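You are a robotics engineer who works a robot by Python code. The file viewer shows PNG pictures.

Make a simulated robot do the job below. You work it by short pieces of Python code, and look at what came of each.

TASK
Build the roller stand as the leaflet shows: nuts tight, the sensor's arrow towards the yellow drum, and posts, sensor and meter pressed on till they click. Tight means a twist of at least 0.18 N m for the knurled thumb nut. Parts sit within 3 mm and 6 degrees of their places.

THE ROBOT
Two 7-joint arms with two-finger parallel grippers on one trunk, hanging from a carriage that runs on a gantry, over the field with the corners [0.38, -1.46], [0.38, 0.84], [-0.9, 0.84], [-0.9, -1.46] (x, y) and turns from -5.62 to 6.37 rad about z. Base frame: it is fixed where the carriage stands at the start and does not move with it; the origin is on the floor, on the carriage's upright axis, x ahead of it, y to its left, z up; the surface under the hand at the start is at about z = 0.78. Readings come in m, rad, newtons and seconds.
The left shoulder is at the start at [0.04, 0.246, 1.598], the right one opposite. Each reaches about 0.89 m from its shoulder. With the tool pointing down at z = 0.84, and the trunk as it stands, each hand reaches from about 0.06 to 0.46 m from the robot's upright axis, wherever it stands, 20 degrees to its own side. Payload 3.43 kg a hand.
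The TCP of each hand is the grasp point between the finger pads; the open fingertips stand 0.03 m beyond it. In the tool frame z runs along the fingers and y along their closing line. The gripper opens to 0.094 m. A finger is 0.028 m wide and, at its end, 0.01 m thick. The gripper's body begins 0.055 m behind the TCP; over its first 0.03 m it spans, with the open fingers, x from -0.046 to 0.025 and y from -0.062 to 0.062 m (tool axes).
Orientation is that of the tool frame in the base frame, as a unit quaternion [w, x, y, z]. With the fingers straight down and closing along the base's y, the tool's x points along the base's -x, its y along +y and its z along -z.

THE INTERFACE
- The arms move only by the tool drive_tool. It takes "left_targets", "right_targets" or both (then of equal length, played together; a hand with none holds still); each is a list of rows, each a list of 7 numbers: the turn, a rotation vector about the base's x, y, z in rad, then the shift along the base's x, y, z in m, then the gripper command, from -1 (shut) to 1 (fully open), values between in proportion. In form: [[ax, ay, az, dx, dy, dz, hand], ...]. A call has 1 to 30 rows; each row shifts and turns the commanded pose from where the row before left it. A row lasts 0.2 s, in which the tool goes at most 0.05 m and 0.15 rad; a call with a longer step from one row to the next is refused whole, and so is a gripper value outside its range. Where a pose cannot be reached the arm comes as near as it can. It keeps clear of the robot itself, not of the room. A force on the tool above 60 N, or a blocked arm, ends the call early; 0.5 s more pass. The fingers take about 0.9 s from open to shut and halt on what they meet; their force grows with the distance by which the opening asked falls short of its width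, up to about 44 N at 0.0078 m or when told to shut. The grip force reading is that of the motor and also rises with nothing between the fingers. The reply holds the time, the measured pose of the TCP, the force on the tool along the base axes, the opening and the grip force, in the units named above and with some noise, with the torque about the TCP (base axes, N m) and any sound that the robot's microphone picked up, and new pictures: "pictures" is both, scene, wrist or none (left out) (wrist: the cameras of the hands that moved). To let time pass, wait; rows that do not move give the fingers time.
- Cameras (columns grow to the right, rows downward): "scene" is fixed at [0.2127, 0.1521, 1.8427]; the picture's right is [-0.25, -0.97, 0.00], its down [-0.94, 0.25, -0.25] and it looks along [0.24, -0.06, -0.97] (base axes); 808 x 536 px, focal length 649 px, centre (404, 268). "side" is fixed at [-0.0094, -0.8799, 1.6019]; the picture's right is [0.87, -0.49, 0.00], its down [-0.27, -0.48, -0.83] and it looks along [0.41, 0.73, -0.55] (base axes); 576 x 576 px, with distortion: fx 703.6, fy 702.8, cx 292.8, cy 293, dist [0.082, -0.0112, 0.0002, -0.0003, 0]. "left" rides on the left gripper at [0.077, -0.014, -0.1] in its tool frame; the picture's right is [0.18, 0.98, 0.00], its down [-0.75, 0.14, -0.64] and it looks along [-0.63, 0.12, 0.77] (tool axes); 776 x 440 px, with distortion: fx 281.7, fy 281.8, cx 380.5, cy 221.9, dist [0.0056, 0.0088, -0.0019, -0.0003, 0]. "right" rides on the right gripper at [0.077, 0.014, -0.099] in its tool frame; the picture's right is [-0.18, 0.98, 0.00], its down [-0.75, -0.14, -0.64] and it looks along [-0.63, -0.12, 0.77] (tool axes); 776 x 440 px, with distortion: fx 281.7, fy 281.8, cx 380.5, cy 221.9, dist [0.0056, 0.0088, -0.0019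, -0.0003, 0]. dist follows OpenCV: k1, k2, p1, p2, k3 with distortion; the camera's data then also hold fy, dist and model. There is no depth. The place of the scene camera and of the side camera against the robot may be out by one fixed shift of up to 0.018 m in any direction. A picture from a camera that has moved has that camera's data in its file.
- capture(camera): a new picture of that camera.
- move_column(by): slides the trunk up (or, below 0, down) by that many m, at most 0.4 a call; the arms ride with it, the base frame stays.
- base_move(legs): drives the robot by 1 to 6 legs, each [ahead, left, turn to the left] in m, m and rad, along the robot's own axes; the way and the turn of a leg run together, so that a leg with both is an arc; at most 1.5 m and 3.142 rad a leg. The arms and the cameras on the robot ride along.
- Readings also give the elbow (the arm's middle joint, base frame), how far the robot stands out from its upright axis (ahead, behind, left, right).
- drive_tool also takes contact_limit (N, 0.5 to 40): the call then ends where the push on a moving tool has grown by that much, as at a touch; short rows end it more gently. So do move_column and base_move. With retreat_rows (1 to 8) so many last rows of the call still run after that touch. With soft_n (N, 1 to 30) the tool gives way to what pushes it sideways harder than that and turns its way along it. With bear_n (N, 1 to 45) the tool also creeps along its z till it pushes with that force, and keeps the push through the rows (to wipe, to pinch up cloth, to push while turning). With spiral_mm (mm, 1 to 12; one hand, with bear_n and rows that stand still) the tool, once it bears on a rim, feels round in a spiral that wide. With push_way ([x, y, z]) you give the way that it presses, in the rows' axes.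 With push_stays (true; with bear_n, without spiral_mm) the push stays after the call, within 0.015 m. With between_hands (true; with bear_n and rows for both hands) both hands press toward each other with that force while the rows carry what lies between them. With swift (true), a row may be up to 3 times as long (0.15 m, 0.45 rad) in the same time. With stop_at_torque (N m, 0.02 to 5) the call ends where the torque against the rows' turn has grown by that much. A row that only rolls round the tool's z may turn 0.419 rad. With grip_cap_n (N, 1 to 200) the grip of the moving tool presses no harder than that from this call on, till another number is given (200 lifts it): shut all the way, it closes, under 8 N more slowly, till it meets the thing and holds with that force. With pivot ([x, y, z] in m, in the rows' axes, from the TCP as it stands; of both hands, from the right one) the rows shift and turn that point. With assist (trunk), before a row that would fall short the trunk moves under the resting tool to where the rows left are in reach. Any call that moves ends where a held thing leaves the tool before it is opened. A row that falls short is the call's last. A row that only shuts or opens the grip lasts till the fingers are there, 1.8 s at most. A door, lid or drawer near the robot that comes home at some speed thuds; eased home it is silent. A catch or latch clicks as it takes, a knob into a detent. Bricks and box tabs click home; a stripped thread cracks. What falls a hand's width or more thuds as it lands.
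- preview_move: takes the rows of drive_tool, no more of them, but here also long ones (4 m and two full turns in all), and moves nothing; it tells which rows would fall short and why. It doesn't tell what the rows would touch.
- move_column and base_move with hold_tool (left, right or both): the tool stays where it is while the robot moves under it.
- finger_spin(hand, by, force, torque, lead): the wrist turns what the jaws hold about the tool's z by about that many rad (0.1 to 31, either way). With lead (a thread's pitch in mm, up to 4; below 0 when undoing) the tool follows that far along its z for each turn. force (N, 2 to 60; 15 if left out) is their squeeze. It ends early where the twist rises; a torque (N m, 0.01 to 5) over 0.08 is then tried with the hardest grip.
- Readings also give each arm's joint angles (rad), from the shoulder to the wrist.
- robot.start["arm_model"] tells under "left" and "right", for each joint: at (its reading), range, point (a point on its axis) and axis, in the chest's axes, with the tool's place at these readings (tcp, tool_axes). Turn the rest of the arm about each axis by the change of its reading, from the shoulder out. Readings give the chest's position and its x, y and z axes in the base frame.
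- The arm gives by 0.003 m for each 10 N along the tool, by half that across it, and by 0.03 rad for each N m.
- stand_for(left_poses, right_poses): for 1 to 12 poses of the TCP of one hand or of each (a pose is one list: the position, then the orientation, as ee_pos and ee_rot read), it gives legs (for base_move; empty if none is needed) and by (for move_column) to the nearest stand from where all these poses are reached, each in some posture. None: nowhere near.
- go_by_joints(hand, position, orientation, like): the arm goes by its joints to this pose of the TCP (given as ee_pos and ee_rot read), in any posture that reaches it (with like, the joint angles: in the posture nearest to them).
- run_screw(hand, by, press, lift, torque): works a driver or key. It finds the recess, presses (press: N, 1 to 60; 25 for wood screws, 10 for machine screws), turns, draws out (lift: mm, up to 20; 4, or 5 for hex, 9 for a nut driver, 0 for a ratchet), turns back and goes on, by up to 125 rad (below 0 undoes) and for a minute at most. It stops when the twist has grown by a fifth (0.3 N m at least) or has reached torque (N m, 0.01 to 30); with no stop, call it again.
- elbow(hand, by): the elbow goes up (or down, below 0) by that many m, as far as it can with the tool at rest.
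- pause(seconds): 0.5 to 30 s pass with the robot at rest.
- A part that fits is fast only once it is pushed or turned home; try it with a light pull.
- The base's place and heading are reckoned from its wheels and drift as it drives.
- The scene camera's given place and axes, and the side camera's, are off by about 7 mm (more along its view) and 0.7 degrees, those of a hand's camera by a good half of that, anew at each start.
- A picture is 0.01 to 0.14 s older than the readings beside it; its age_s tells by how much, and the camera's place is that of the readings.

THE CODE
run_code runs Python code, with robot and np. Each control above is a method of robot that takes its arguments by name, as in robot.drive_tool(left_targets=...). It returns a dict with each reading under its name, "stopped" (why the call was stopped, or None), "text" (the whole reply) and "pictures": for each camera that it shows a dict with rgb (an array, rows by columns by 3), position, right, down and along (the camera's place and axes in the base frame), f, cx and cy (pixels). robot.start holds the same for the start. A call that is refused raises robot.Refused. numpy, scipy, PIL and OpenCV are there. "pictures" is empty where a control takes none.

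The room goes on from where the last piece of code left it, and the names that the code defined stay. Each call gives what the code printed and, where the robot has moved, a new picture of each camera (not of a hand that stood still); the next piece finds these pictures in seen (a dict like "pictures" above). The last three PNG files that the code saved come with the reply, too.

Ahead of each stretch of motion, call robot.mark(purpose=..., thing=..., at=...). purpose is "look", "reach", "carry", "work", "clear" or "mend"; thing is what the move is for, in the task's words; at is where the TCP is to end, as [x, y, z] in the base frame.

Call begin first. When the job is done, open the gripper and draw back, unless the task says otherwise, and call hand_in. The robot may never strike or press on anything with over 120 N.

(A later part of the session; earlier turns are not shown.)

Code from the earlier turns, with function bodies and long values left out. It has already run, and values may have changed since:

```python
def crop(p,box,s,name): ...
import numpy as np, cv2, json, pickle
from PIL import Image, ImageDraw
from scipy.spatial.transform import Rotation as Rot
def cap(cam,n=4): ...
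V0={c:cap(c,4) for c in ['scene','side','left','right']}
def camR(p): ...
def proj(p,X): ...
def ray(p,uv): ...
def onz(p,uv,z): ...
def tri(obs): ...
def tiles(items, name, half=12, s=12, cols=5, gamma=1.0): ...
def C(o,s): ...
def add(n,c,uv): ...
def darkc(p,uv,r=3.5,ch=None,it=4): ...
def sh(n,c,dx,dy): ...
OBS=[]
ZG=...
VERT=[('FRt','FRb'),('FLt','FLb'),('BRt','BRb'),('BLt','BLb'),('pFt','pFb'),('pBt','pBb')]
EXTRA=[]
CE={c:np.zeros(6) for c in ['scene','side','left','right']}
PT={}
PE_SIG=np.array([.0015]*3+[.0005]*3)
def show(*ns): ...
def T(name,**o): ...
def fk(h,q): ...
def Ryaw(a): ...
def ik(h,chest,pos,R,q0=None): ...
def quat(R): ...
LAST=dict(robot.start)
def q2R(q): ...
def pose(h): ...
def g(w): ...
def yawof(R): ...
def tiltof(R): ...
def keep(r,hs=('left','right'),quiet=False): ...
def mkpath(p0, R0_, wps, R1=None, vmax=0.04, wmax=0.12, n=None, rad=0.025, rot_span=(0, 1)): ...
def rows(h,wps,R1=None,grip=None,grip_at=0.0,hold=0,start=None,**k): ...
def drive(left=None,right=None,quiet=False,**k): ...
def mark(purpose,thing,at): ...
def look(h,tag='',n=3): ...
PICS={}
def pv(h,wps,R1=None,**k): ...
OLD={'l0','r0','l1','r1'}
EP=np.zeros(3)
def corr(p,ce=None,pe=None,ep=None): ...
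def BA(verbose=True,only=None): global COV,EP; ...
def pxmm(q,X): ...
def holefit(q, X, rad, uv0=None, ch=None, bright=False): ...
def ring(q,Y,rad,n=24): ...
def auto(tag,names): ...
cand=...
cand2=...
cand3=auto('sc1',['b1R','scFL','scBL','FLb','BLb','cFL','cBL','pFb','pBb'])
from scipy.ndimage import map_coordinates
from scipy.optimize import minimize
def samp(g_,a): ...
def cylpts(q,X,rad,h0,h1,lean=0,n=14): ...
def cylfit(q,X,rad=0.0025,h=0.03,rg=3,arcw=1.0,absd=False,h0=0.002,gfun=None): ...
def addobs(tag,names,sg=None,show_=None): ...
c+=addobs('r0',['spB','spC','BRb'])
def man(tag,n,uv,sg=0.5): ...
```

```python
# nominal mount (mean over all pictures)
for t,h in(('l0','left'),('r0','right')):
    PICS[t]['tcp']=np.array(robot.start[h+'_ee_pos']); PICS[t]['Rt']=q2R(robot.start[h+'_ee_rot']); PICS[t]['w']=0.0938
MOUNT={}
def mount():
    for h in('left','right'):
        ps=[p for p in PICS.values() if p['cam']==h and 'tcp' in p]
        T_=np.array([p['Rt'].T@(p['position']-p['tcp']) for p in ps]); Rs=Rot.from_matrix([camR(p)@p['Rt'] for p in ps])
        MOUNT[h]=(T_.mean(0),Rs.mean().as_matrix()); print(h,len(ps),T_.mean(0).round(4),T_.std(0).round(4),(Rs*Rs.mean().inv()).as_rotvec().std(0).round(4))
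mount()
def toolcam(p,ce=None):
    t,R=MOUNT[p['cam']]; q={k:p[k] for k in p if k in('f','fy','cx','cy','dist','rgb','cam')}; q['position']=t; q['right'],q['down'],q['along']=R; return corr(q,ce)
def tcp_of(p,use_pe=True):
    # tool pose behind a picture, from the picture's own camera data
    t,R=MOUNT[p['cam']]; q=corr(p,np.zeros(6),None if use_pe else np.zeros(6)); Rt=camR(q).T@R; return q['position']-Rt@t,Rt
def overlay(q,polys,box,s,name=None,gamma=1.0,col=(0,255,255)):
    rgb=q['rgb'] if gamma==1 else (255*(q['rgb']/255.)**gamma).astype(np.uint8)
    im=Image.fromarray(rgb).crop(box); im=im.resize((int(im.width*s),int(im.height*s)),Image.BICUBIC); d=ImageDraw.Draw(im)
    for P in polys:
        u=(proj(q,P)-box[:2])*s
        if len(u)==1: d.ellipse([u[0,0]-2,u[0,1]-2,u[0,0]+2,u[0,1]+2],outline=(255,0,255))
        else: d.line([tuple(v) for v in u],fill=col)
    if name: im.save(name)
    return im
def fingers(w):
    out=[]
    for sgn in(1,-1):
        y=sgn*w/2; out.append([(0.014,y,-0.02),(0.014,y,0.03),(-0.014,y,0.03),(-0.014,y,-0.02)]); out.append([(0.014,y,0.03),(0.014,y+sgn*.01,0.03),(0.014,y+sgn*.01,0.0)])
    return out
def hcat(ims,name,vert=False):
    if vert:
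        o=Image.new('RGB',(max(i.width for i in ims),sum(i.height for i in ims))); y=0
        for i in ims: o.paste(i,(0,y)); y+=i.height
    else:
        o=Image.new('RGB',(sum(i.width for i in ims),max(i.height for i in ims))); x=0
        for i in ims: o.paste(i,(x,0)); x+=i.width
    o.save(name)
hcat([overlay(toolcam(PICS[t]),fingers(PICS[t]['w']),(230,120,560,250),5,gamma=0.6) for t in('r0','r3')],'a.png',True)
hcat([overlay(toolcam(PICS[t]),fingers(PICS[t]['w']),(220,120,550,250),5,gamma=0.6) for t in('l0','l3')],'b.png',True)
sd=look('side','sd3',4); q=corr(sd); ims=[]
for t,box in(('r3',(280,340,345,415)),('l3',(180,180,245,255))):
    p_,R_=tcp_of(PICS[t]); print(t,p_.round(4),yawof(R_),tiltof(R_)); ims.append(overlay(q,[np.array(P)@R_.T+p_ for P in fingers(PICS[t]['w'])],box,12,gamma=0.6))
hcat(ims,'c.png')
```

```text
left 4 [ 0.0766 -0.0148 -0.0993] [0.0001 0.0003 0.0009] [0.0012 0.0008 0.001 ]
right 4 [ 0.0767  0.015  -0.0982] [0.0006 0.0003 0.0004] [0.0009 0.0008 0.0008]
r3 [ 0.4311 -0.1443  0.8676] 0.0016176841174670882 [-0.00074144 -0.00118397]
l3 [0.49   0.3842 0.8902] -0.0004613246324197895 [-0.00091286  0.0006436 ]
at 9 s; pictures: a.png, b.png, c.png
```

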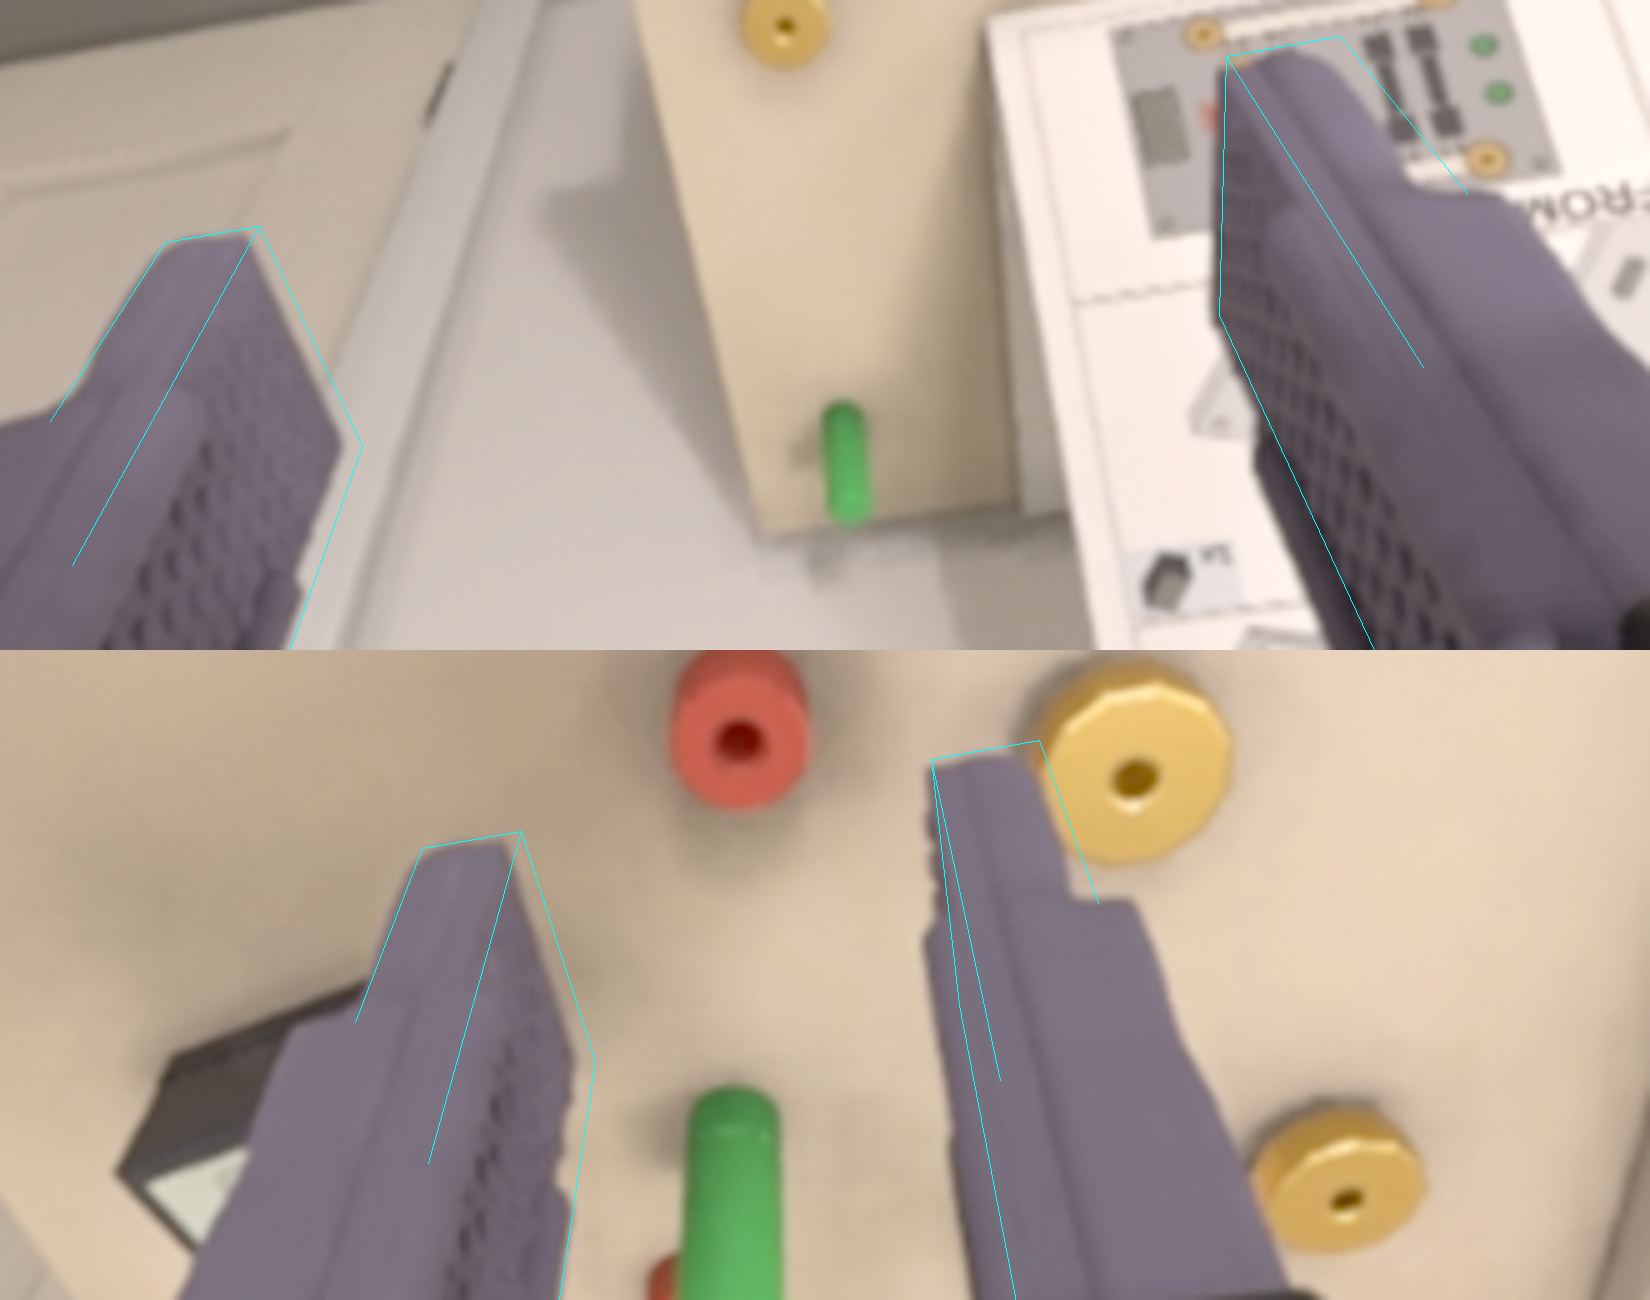

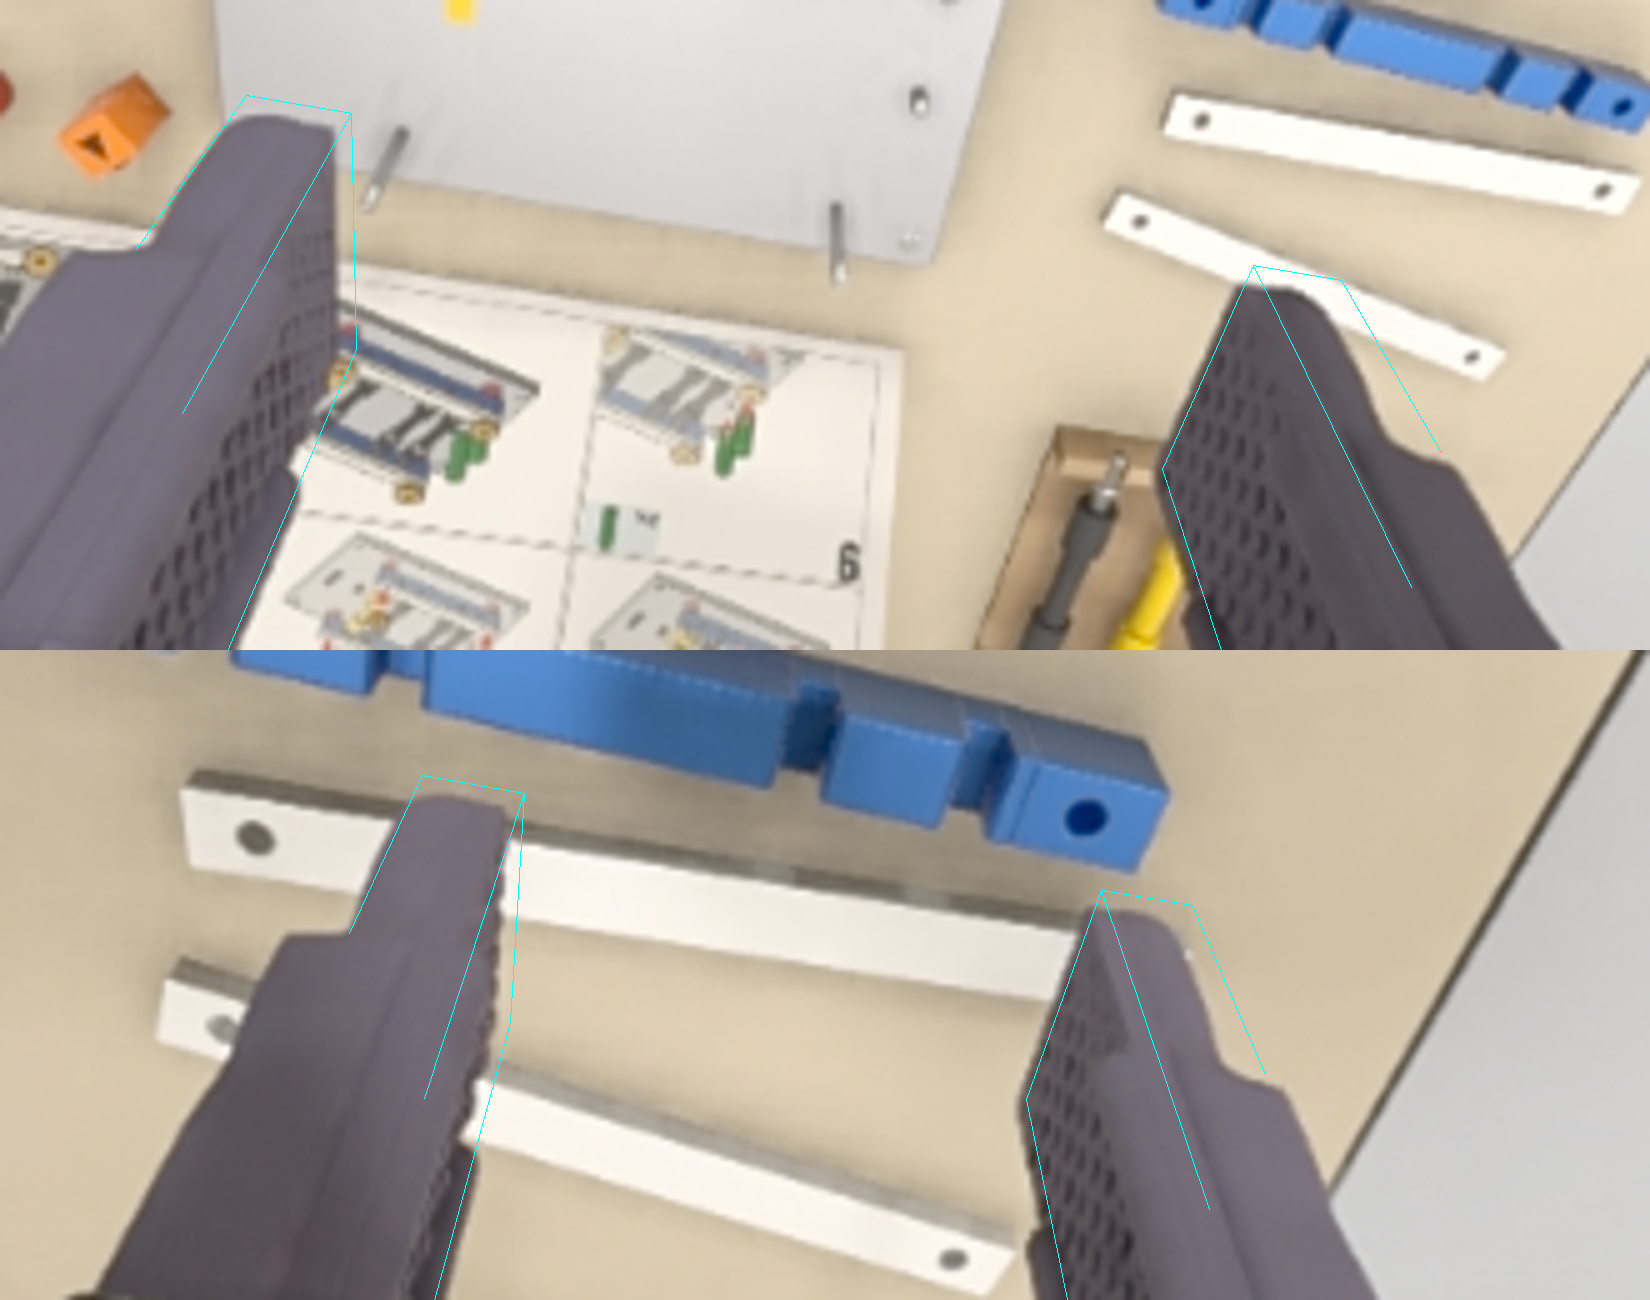

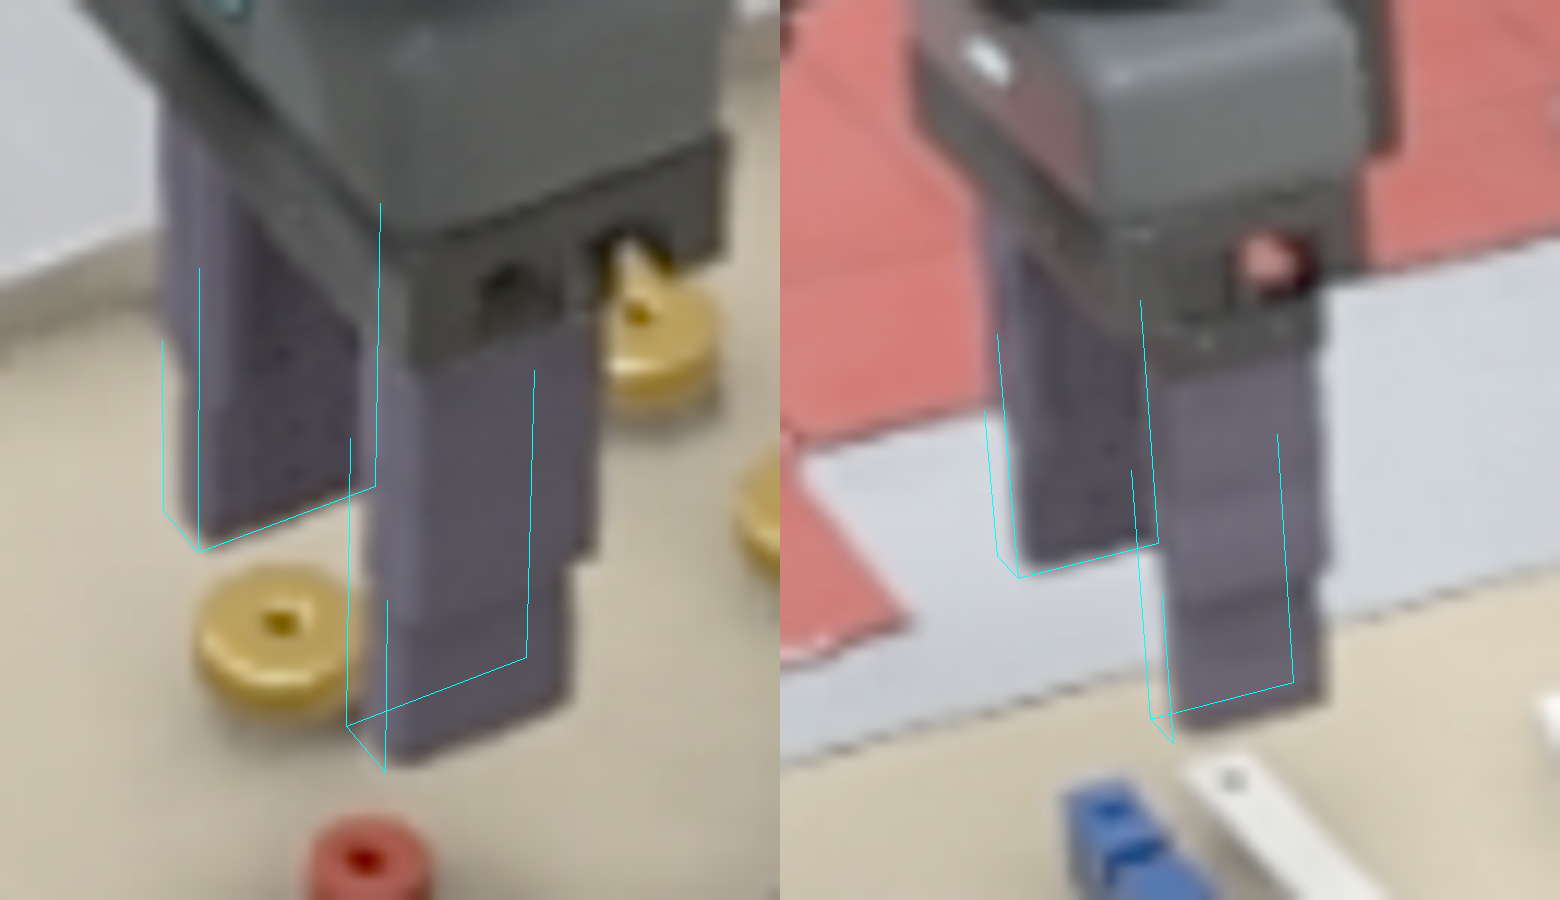

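```python
FC={'r0':[((1,-1),(279.4,167.2)),((-1,-1),(298.4,209.2)),((1,1),(473.8,133.2)),((-1,1),(473,183.6))],
    'r3':[((1,-1),(330.8,158.2)),((-1,-1),(345,201.6)),((1,1),(415.4,143.2))],
    'l0':[((1,-1),(286.6,145.4)),((-1,-1),(287.4,190)),((1,1),(467.6,176.6)),((-1,1),(451,215))],
    'l3':[((1,-1),(321.2,152)),((1,1),(437,171.6)),((-1,1),(423.8,211))]}
def fres(D):
    out=[]
    for t,L in FC.items():
        p=PICS[t]; q=toolcam(p,D['_ce'][p['cam']]); X=[(a*0.0136,b*(p['w']/2+0.0001),0.0298) for (a,b),uv in L]
        out.append((proj(q,X)-np.array([uv for _,uv in L])).ravel()/0.9)
    return np.concatenate(out)
EXTRA[:]=[lambda D:(D['cFR'][2]-0.7925)/0.004,fres]
BA(only=[]); print((fres({'_ce':CE})*0.9).round(1)); show('FRb','FLb','BRb','BLb','FRt','spA','spB','spC','spD','w1L','b1L','n1','n2','n3','n4','pFb','pBb','pFt')
q=corr(PICS['r3'])
ims=[]
X=PT['spD']; ims.append(overlay(q,[ring(q,X,0,2)*0+0 for _ in()]+[X+0.009*np.c_[np.cos(np.linspace(0,6.3,40)),np.sin(np.linspace(0,6.3,40)),np.zeros(40)]+[0,0,dz] for dz in(0,-0.012)],(350,110,410,170),10))
def circ(X,r,n=48): t=np.linspace(0,2*np.pi,n); return np.array(X)+r*np.c_[np.cos(t),np.sin(t),0*t]
ims.append(overlay(q,[circ(PT['n3'],0.0125),circ(PT['n3']-[0,0,0.006],0.0125)],(425,110,485,170),10))
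hcat(ims,'a.png')
q=corr(PICS['sd1']); hcat([overlay(q,[circ(PT['n3'],0.0125),circ(PT['n3']-[0,0,0.006],0.0125),circ(PT['n3']-[0,0,0.012],0.006),circ(PT['spD'],0.009),circ(PT['spD']-[0,0,0.012],0.009)],(290,380,325,425),18),overlay(q,[],(425,395,460,440),18)],'b.png')
crop(PICS['r3'],(600,230,700,320),10,'c.png')
```

```text
scene [ 6.   7.4  2.3 -0.6  1.7 -4.3] [4.5 3.3 1.4 3.7 4.9 1.2]
side [ 3.7  2.5  0.9 -0.3  0.9 -7.9] [2.1 2.2 2.2 3.1 2.9 2.8]
left [-0.5 -4.7 -2.1  2.  -2.4 -3.3] [2.1 1.6 1.3 0.3 0.4 0.6]
right [2.2 1.7 4.2 1.3 1.  6.2] [2.  1.8 1.3 0.3 0.3 0.5]
EP [-0.2  0.4 -0.9]
[-0.6 -0.5  0.7  0.6  0.  -0.3 -0.6 -0.1  0.6 -0.5  1.2  1.1 -1.   0.1 -0.1 -0.1  0.4  1.2  0.4 -0.5 -0.6  0.5  0.1 -0.7  0.6 -0.6 -0.8  0.4]
FRb [0.4539 0.0487 0.791 ] [0.5 0.4 0.7]
FLb [0.4541 0.1928 0.791 ] [0.5 0.5 0.7]
BRb [0.5779 0.0484 0.791 ] [0.6 0.5 0.7]
BLb [0.5781 0.1924 0.791 ] [0.6 0.5 0.7]
FRt [0.4539 0.0487 0.8408] [0.5 0.4 1. ]
spA [0.4237 0.0113 0.7903] [0.5 0.4 0.7]
spB [ 0.5934 -0.0879  0.7903] [0.7 0.5 0.7]
spC [ 0.5387 -0.1739  0.7903] [0.7 0.5 0.7]
spD [ 0.4323 -0.1448  0.7903] [0.6 0.5 0.7]
w1L [0.5987 0.4386 0.7844] [0.8 0.6 0.8]
b1L [0.4506 0.3707 0.7966] [0.6 0.5 0.8]
n1 [ 0.5271 -0.0625  0.7902] [0.6 0.5 0.8]
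n2 [ 0.5288 -0.1112  0.7902] [0.7 0.5 0.8]
n3 [ 0.4466 -0.0956  0.7902] [0.6 0.5 0.8]
n4 [ 0.6243 -0.2471  0.7902] [0.9 0.7 0.8]
pFb [0.4979 0.2106 0.791 ] [0.6 0.5 0.7]
pBb [0.534  0.2106 0.791 ] [0.6 0.5 0.7]
pFt [0.4979 0.2106 0.8025] [0.6 0.5 1.4]
at 9 s; pictures: a.png, b.png, c.png
```

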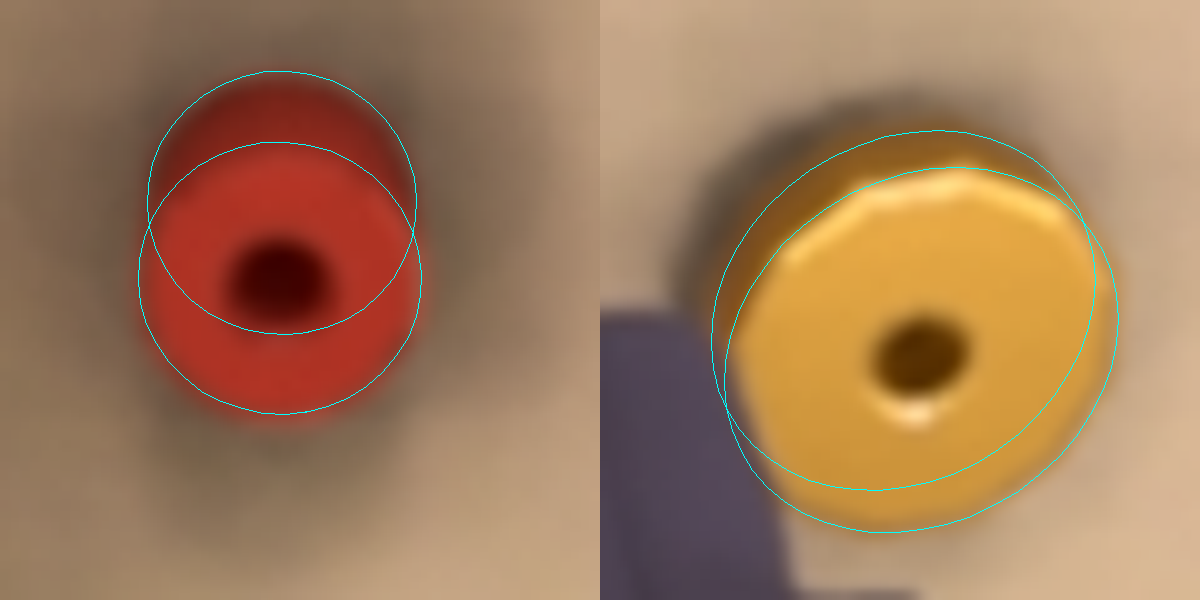

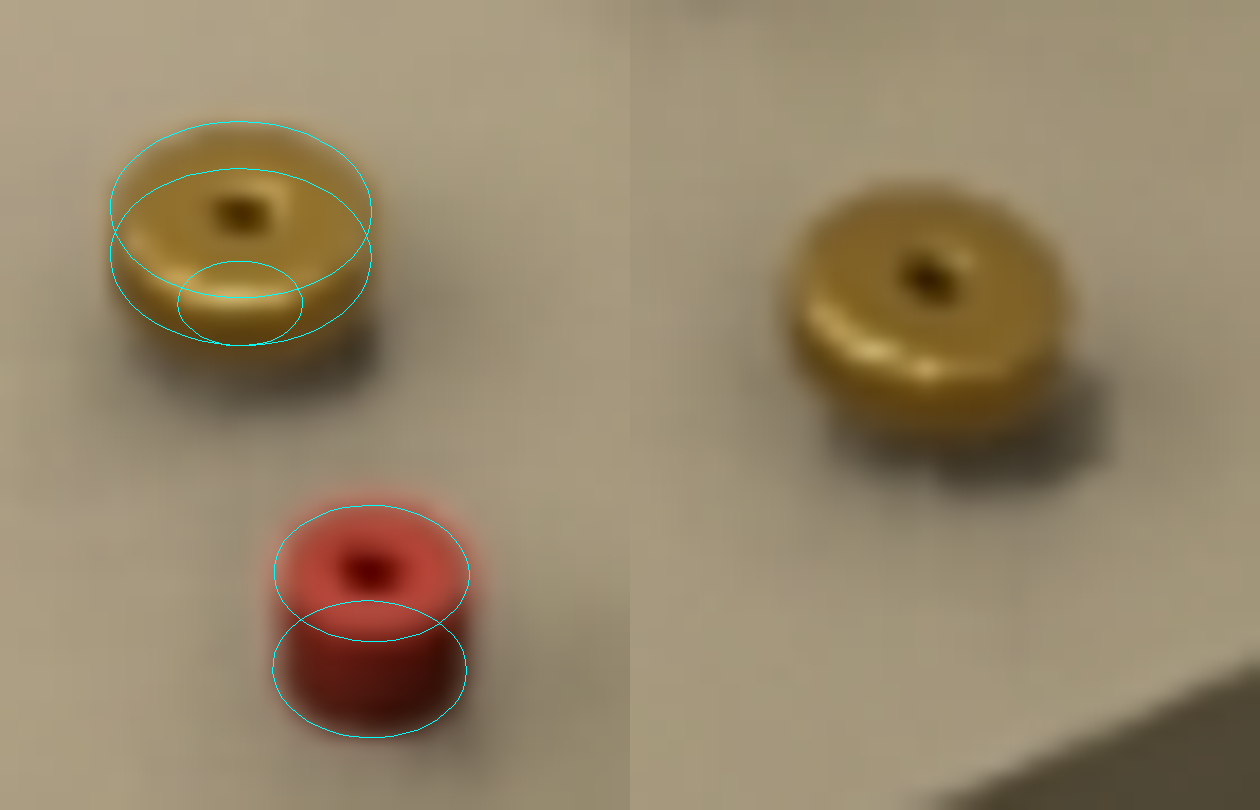

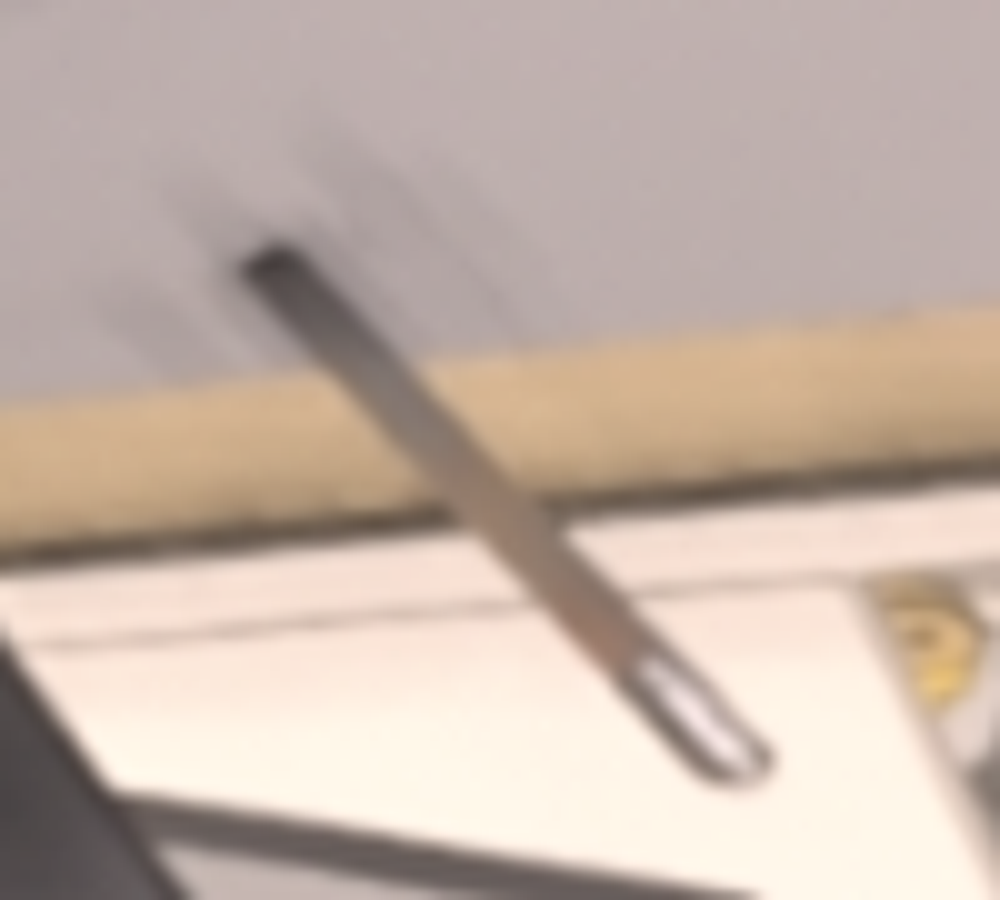

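```python
EST={'right':tcp_of(PICS['r3']),'left':tcp_of(PICS['l3'])}
def go(h,wps,R1=None,grip=None,tail=None,quiet=False,kw={},**k):
    r_=rows(h,wps,R1,grip,start=EST[h],**k)
    if tail is not None: r_=r_+[[0]*6+[x] for x in tail]
    r=drive(**{h:r_},quiet=quiet,**kw)
    if r['stopped'] is None: EST[h]=(np.array(wps[-1],float),EST[h][1] if R1 is None else R1)
    else: EST[h]=pose(h)
    return r
def setgrip(h,v,n=1,**kw): return drive(**{h:[[0]*6+[v]]*n},**kw)
tgt=np.r_[PT['spD'][:2],0.8118]
mark('reach','red spacer',tgt)
go('right',[tgt],Ryaw(0),grip=g(0.032),vmax=0.02)
p=look('right','r4'); print(tcp_of(p,False)[0].round(4))
c=addobs('r4',['spD']); tiles(c,'a.png',half=40,s=8)
print(onz(corr(p),c[0][1],PT['spD'][2]).round(4),PT['spD'].round(4))
```

```text
right t=10.1 [ 0.4323 -0.1451  0.8098] yaw 0.11 tilt [ 0.   -0.11] F [-0.2, 0.4, -0.6] M [-0.02, 0.0, 0.02] w 0.0318 gf 0.2 q [-0.42  0.06 -0.16  1.89  0.06 -1.47  0.11]
  stopped: None | ["right joints allow a turn about the tool's z of: [2.793, -5.236]"] chest [0.1486, 0.0606, 1.3901]
[ 0.4314 -0.1454  0.8099]
[ 0.4288 -0.1416  0.7903] [ 0.4323 -0.1448  0.7903]
at 10 s; pictures: scene, right, side, a.png
```

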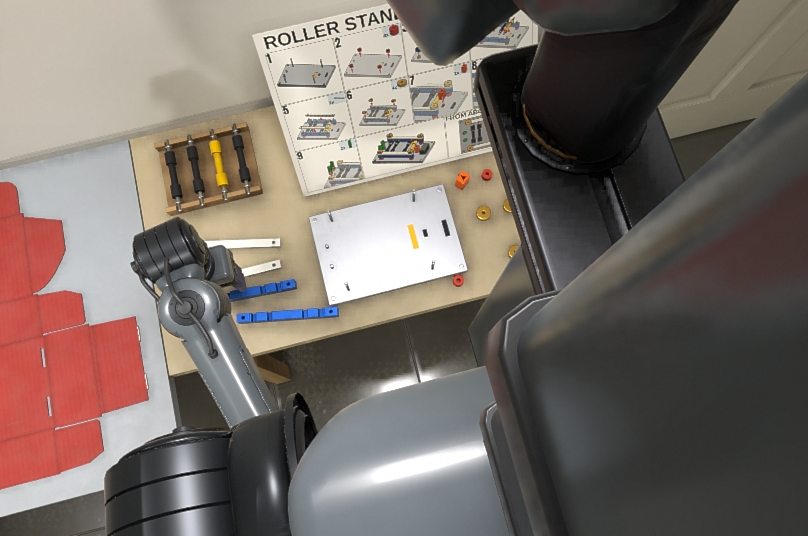

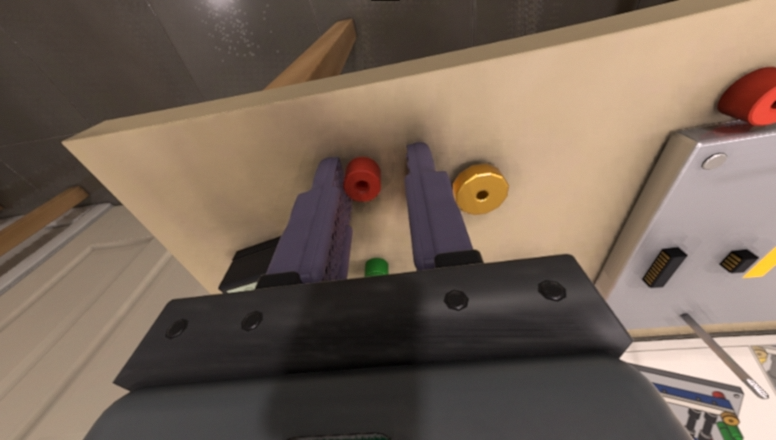

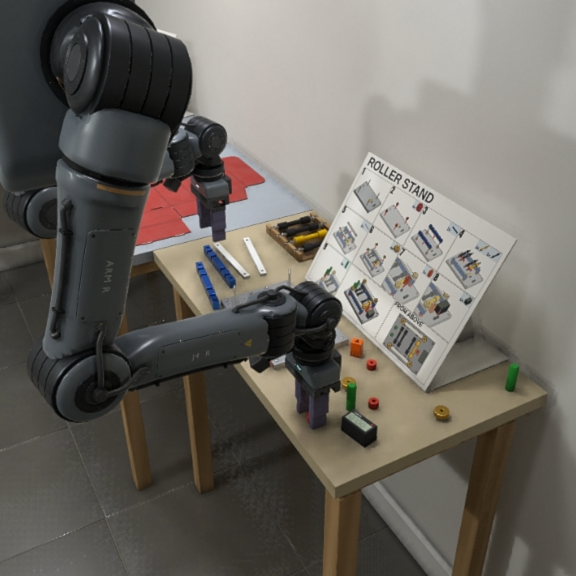

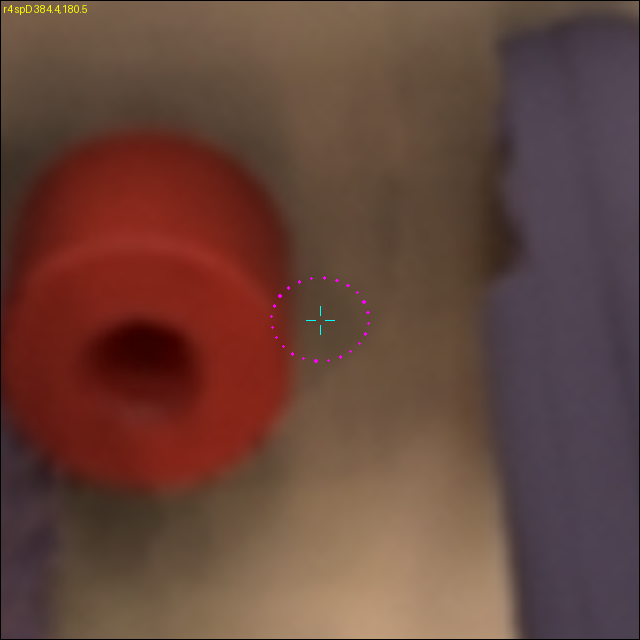

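```python
OBS[:]=[o for o in OBS if o[0] is not PICS['r4']]
q=corr(PICS['r4'])
for n in ['spD','n3','scFR','BRb','spA']: print(n,proj(q,PT[n]).round(1))
overlay(q,[[PT[n]] for n in ['spD','n3','scFR','BRb','spA','BRt']],(300,50,776,410),3,'a.png')
sd=look('side','sd4',4); q=corr(sd); p_,R_=tcp_of(PICS['r4'])
overlay(q,[np.array(P)@R_.T+p_ for P in fingers(PICS['r4']['w'])]+[circ(PT['spD'],.009)],(280,375,345,440),12,'b.png',gamma=0.6)
print(LAST['text'])
```

```text
spD [[378.9 187.7]]
n3 [[483.2 196.6]]
scFR [[715.6 162.8]]
BRb [[685.  316.3]]
spA [[784.4 103. ]]
clock: 10.1
left_ee_pos: [0.4907, 0.3837, 0.8903]
left_ee_rot: [0.0, 0.0, 1.0, 0.0]
left_wrist_force: [-0.8, 0.1, -0.3]
left_moment: [0.0, 0.0, -0.01]
left_width: 0.0601
left_gripper_force: 0.0
left_joint angles: [-0.23, -0.08, 0.274, 1.976, -0.082, -1.733, -0.202]
left_elbow: [0.1417, 0.288, 1.0526]
right_ee_pos: [0.4323, -0.1451, 0.8098]
right_ee_rot: [0.001, -0.001, 1.0, 0.0]
right_wrist_force: [-0.2, 0.4, -0.6]
right_moment: [-0.02, 0.0, 0.02]
right_width: 0.0318
right_gripper_force: 0.2
right_joint angles: [-0.417, 0.065, -0.157, 1.894, 0.056, -1.471, 0.113]
right_elbow: [0.0819, -0.2035, 1.0662]
right joints allow a turn about the tool's z of: [2.793, -5.236]
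trunk travel left (down, up): [-0.541, 0.24]
robot x, y, heading: [0.1491, 0.0585, 0.005]
stands out: [0.387, 0.134, 0.371, 0.319]
chest position: [0.1486, 0.0606, 1.3901]
chest axes: [[1.0, 0.0, 0.0], [0.0, 1.0, 0.0], [0.0, 0.0, 1.0]]
at 10 s; pictures: a.png, b.png
```

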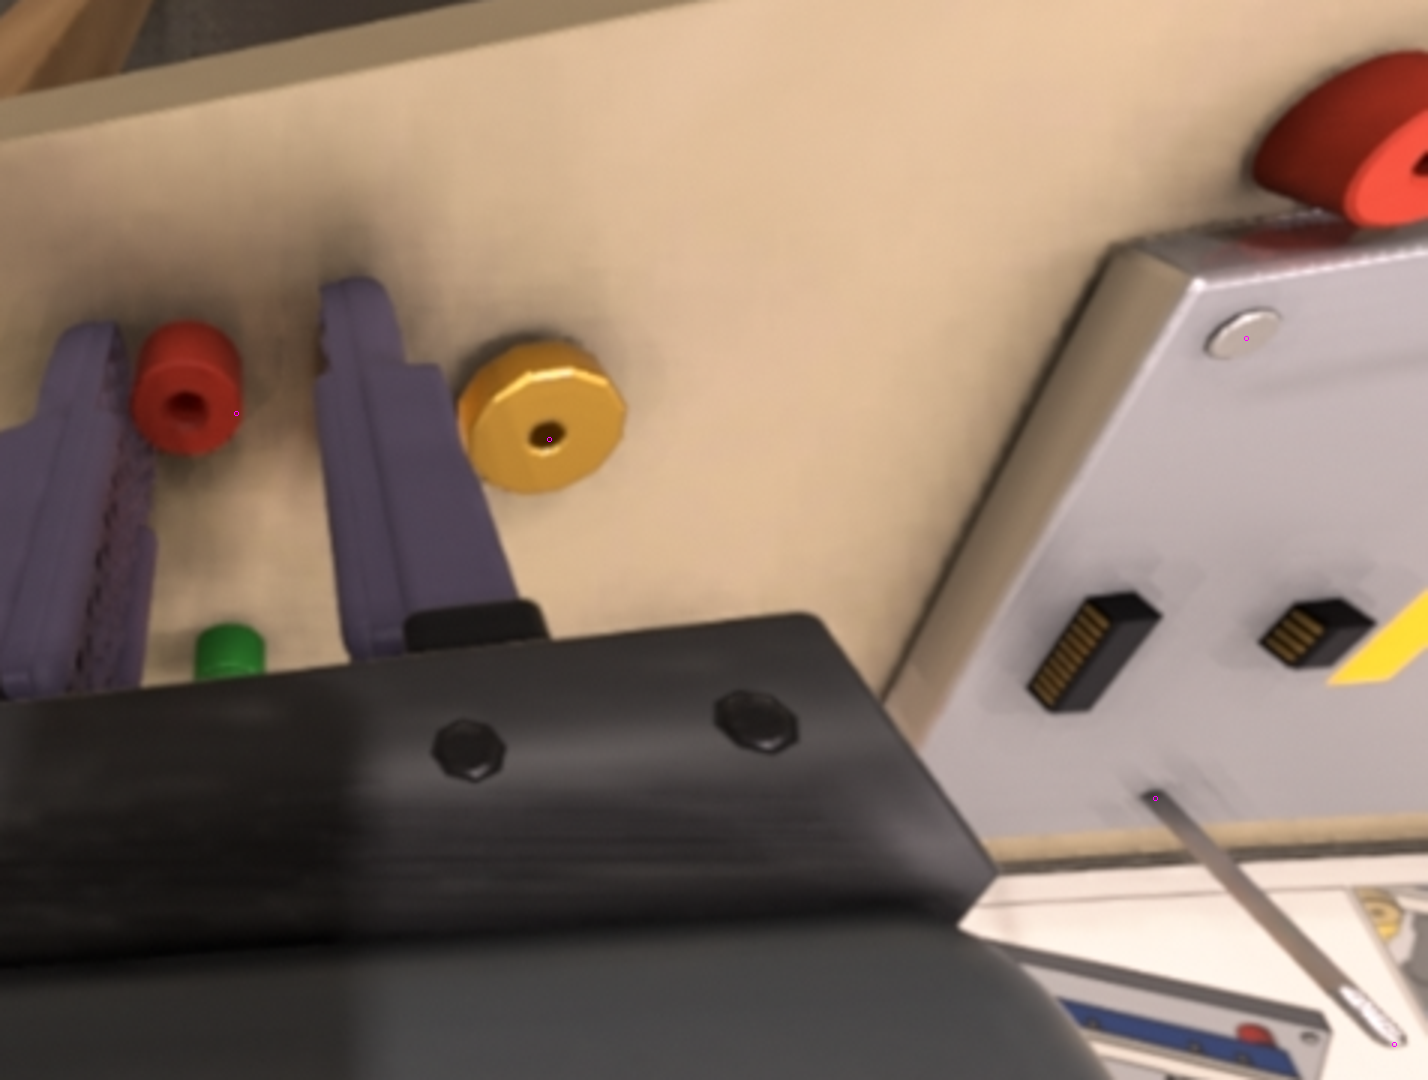

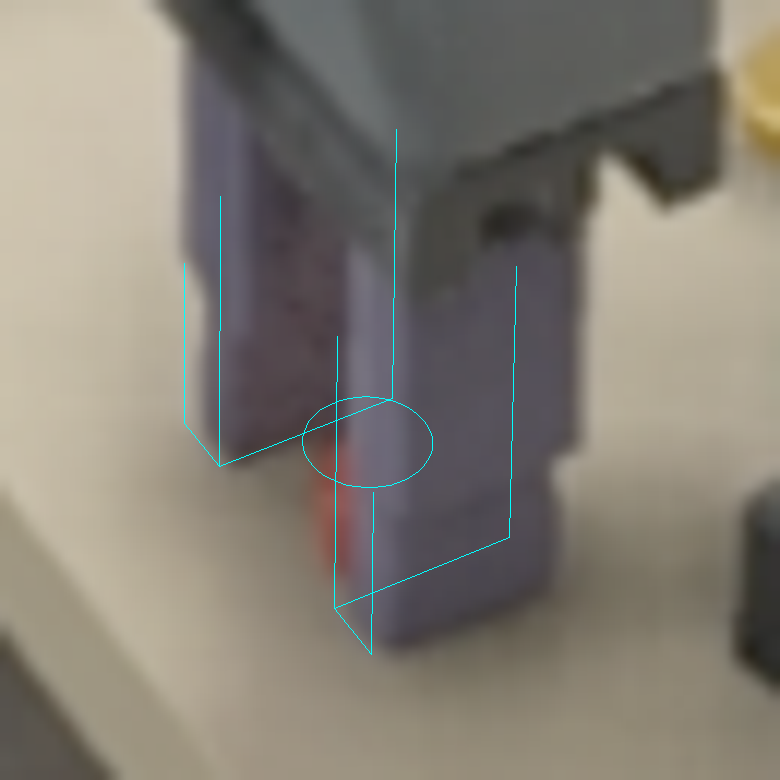

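```python
def red(g_): return g_[...,0]-0.5*(g_[...,1]+g_[...,2])
def spfit(q,uv0,z,rh=0.0031,ro=0.009,h=0.012):
    rgb=q['rgb'].astype(np.float32); gR=np.ascontiguousarray(rgb[...,0]); gr=np.ascontiguousarray(red(rgb)/(rgb.sum(2)+30)*300)
    X=onz(q,uv0,z); v=q['position'][:2]-X[:2]; a0=np.arctan2(v[1],v[0]); s=pxmm(q,X); d=0.8/s*0.001
    def U(a,b,n): t=np.linspace(a,b,n); return np.c_[np.cos(t),np.sin(t),0*t]
    Uh=U(0,2*np.pi,40); Uf=U(a0+np.pi-0.9,a0+np.pi+0.9,20); Un=U(a0-0.9,a0+0.9,20)
    f=lambda e: np.mean(np.sign(e)*(np.sqrt(np.abs(e)+4)-2))
    def sc(v):
        Y=X+[v[0]*1e-3,v[1]*1e-3,0]
        return -(1.5*f(samp(gR,proj(q,Y+Uh*(rh+d)))-samp(gR,proj(q,Y+Uh*(rh-d))))+0.6*f(samp(gr,proj(q,Y+Uf*(ro-d)))-samp(gr,proj(q,Y+Uf*(ro+d))))+0.6*f(samp(gr,proj(q,Y-[0,0,h]+Un*(ro-d)))-samp(gr,proj(q,Y-[0,0,h]+Un*(ro+d)))))
    R_=np.arange(-2,2.1,0.5); best=min((sc([a,b]),a,b) for a in R_ for b in R_); x0=np.array(best[1:])
    o=minimize(sc,x0,method='Nelder-Mead',options=dict(xatol=0.01,fatol=1e-4,initial_simplex=x0+np.vstack([np.zeros(2),np.eye(2)*0.3])))
    Y=X+[o.x[0]*1e-3,o.x[1]*1e-3,0]
    return Y,np.vstack([proj(q,Y+Uh*rh),proj(q,Y+U(0,6.28,50)*ro),proj(q,Y-[0,0,h]+Un*ro)])
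def findred(q,X,win=40):
    rgb=q['rgb'].astype(np.float32); m=((rgb[...,0]>1.9*rgb[...,1])&(rgb[...,0]>1.9*rgb[...,2])&(rgb[...,0]>25)).astype(np.uint8)
    n,lab,st,cen=cv2.connectedComponentsWithStats(m); uv=proj(q,X)[0]
    k=min((i for i in range(1,n) if st[i,4]>60),key=lambda i:np.linalg.norm(cen[i]-uv))
    Y=onz(q,cen[k]+.5,X[2]-0.006); return proj(q,[Y[0],Y[1],X[2]])[0]
p=PICS['r4']; c=addobs('r4',['BRb']); man('r4','scFR',(715.0,161.4)); man('r4','n3',(482.3,195.2)); BA(only=['r4'])
q=corr(p); Y,ex=spfit(q,findred(q,PT['spD']),PT['spD'][2]); print(Y.round(4),tcp_of(p)[0].round(4))
tiles([(p,proj(q,Y)[0],'sp',ex)],'a.png',half=35,s=10)
```

```text
scene [ 6.   7.4  2.1 -0.7  1.9 -4.5] [4.5 3.2 1.4 3.7 4.9 1.1]
side [ 3.8  2.4  0.7 -0.5  1.  -8.4] [2.1 2.2 2.2 3.1 2.9 2.7]
left [-0.5 -4.7 -2.3  2.  -2.4 -3.3] [2.1 1.6 1.3 0.3 0.4 0.5]
right [2.4 1.9 4.1 1.3 1.  6.2] [1.8 1.7 1.3 0.3 0.3 0.5]
EP [-0.4  0.4 -0.9]
right r4 rms 0.08 [ 0.9 -0.4 -0.5  0.2  0.1  0.2] []
[ 0.4306 -0.1525  0.7901] [ 0.4317 -0.1453  0.8102]
at 10 s; pictures: a.png
```

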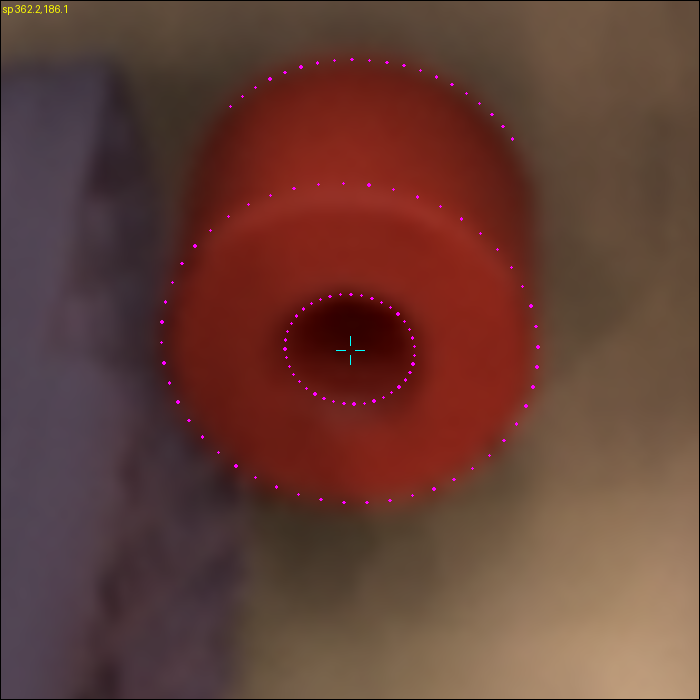

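```python
EST['right']=tcp_of(PICS['r4'])
tgt=np.r_[Y[:2],0.8115]
mark('mend','red spacer',tgt)
go('right',[tgt],Ryaw(0),n=2,tail=[g(0.011)])
p=look('right','r5'); c=addobs('r5',['BRb']); 
q=corr(p)
for n in ['n3','scFR']: print(n,proj(q,PT[n]).round(1))
Y,ex=spfit(q,findred(q,np.r_[tgt[:2],0.79]),PT['spD'][2]); tp,Rt=tcp_of(p); print(Y.round(4),tp.round(4),(Y-tp).round(4))
tiles([(p,proj(q,Y)[0],'sp',ex)]+c+auto('r5',['n3','scFR']),'a.png',half=30,s=8,cols=2)
```

```text
right t=12.1 [ 0.4324 -0.1525  0.8113] yaw -0.00 tilt [0.11 0.34] F [-0.1, -0.1, 0.1] M [-0.01, -0.02, 0.03] w 0.0165 gf 27.2 q [-0.42  0.05 -0.12  1.9   0.04 -1.48  0.09]
  stopped: None | ["right joints allow a turn about the tool's z of: [2.967, -5.061]"] chest [0.1486, 0.0606, 1.3901]
n3 [[497.5 190.7]]
scFR [[729.6 156.3]]
[ 0.4285 -0.1541  0.7901] [ 0.431  -0.1535  0.8132] [-0.0025 -0.0007 -0.0231]
at 12 s; pictures: scene, right, side, a.png
```

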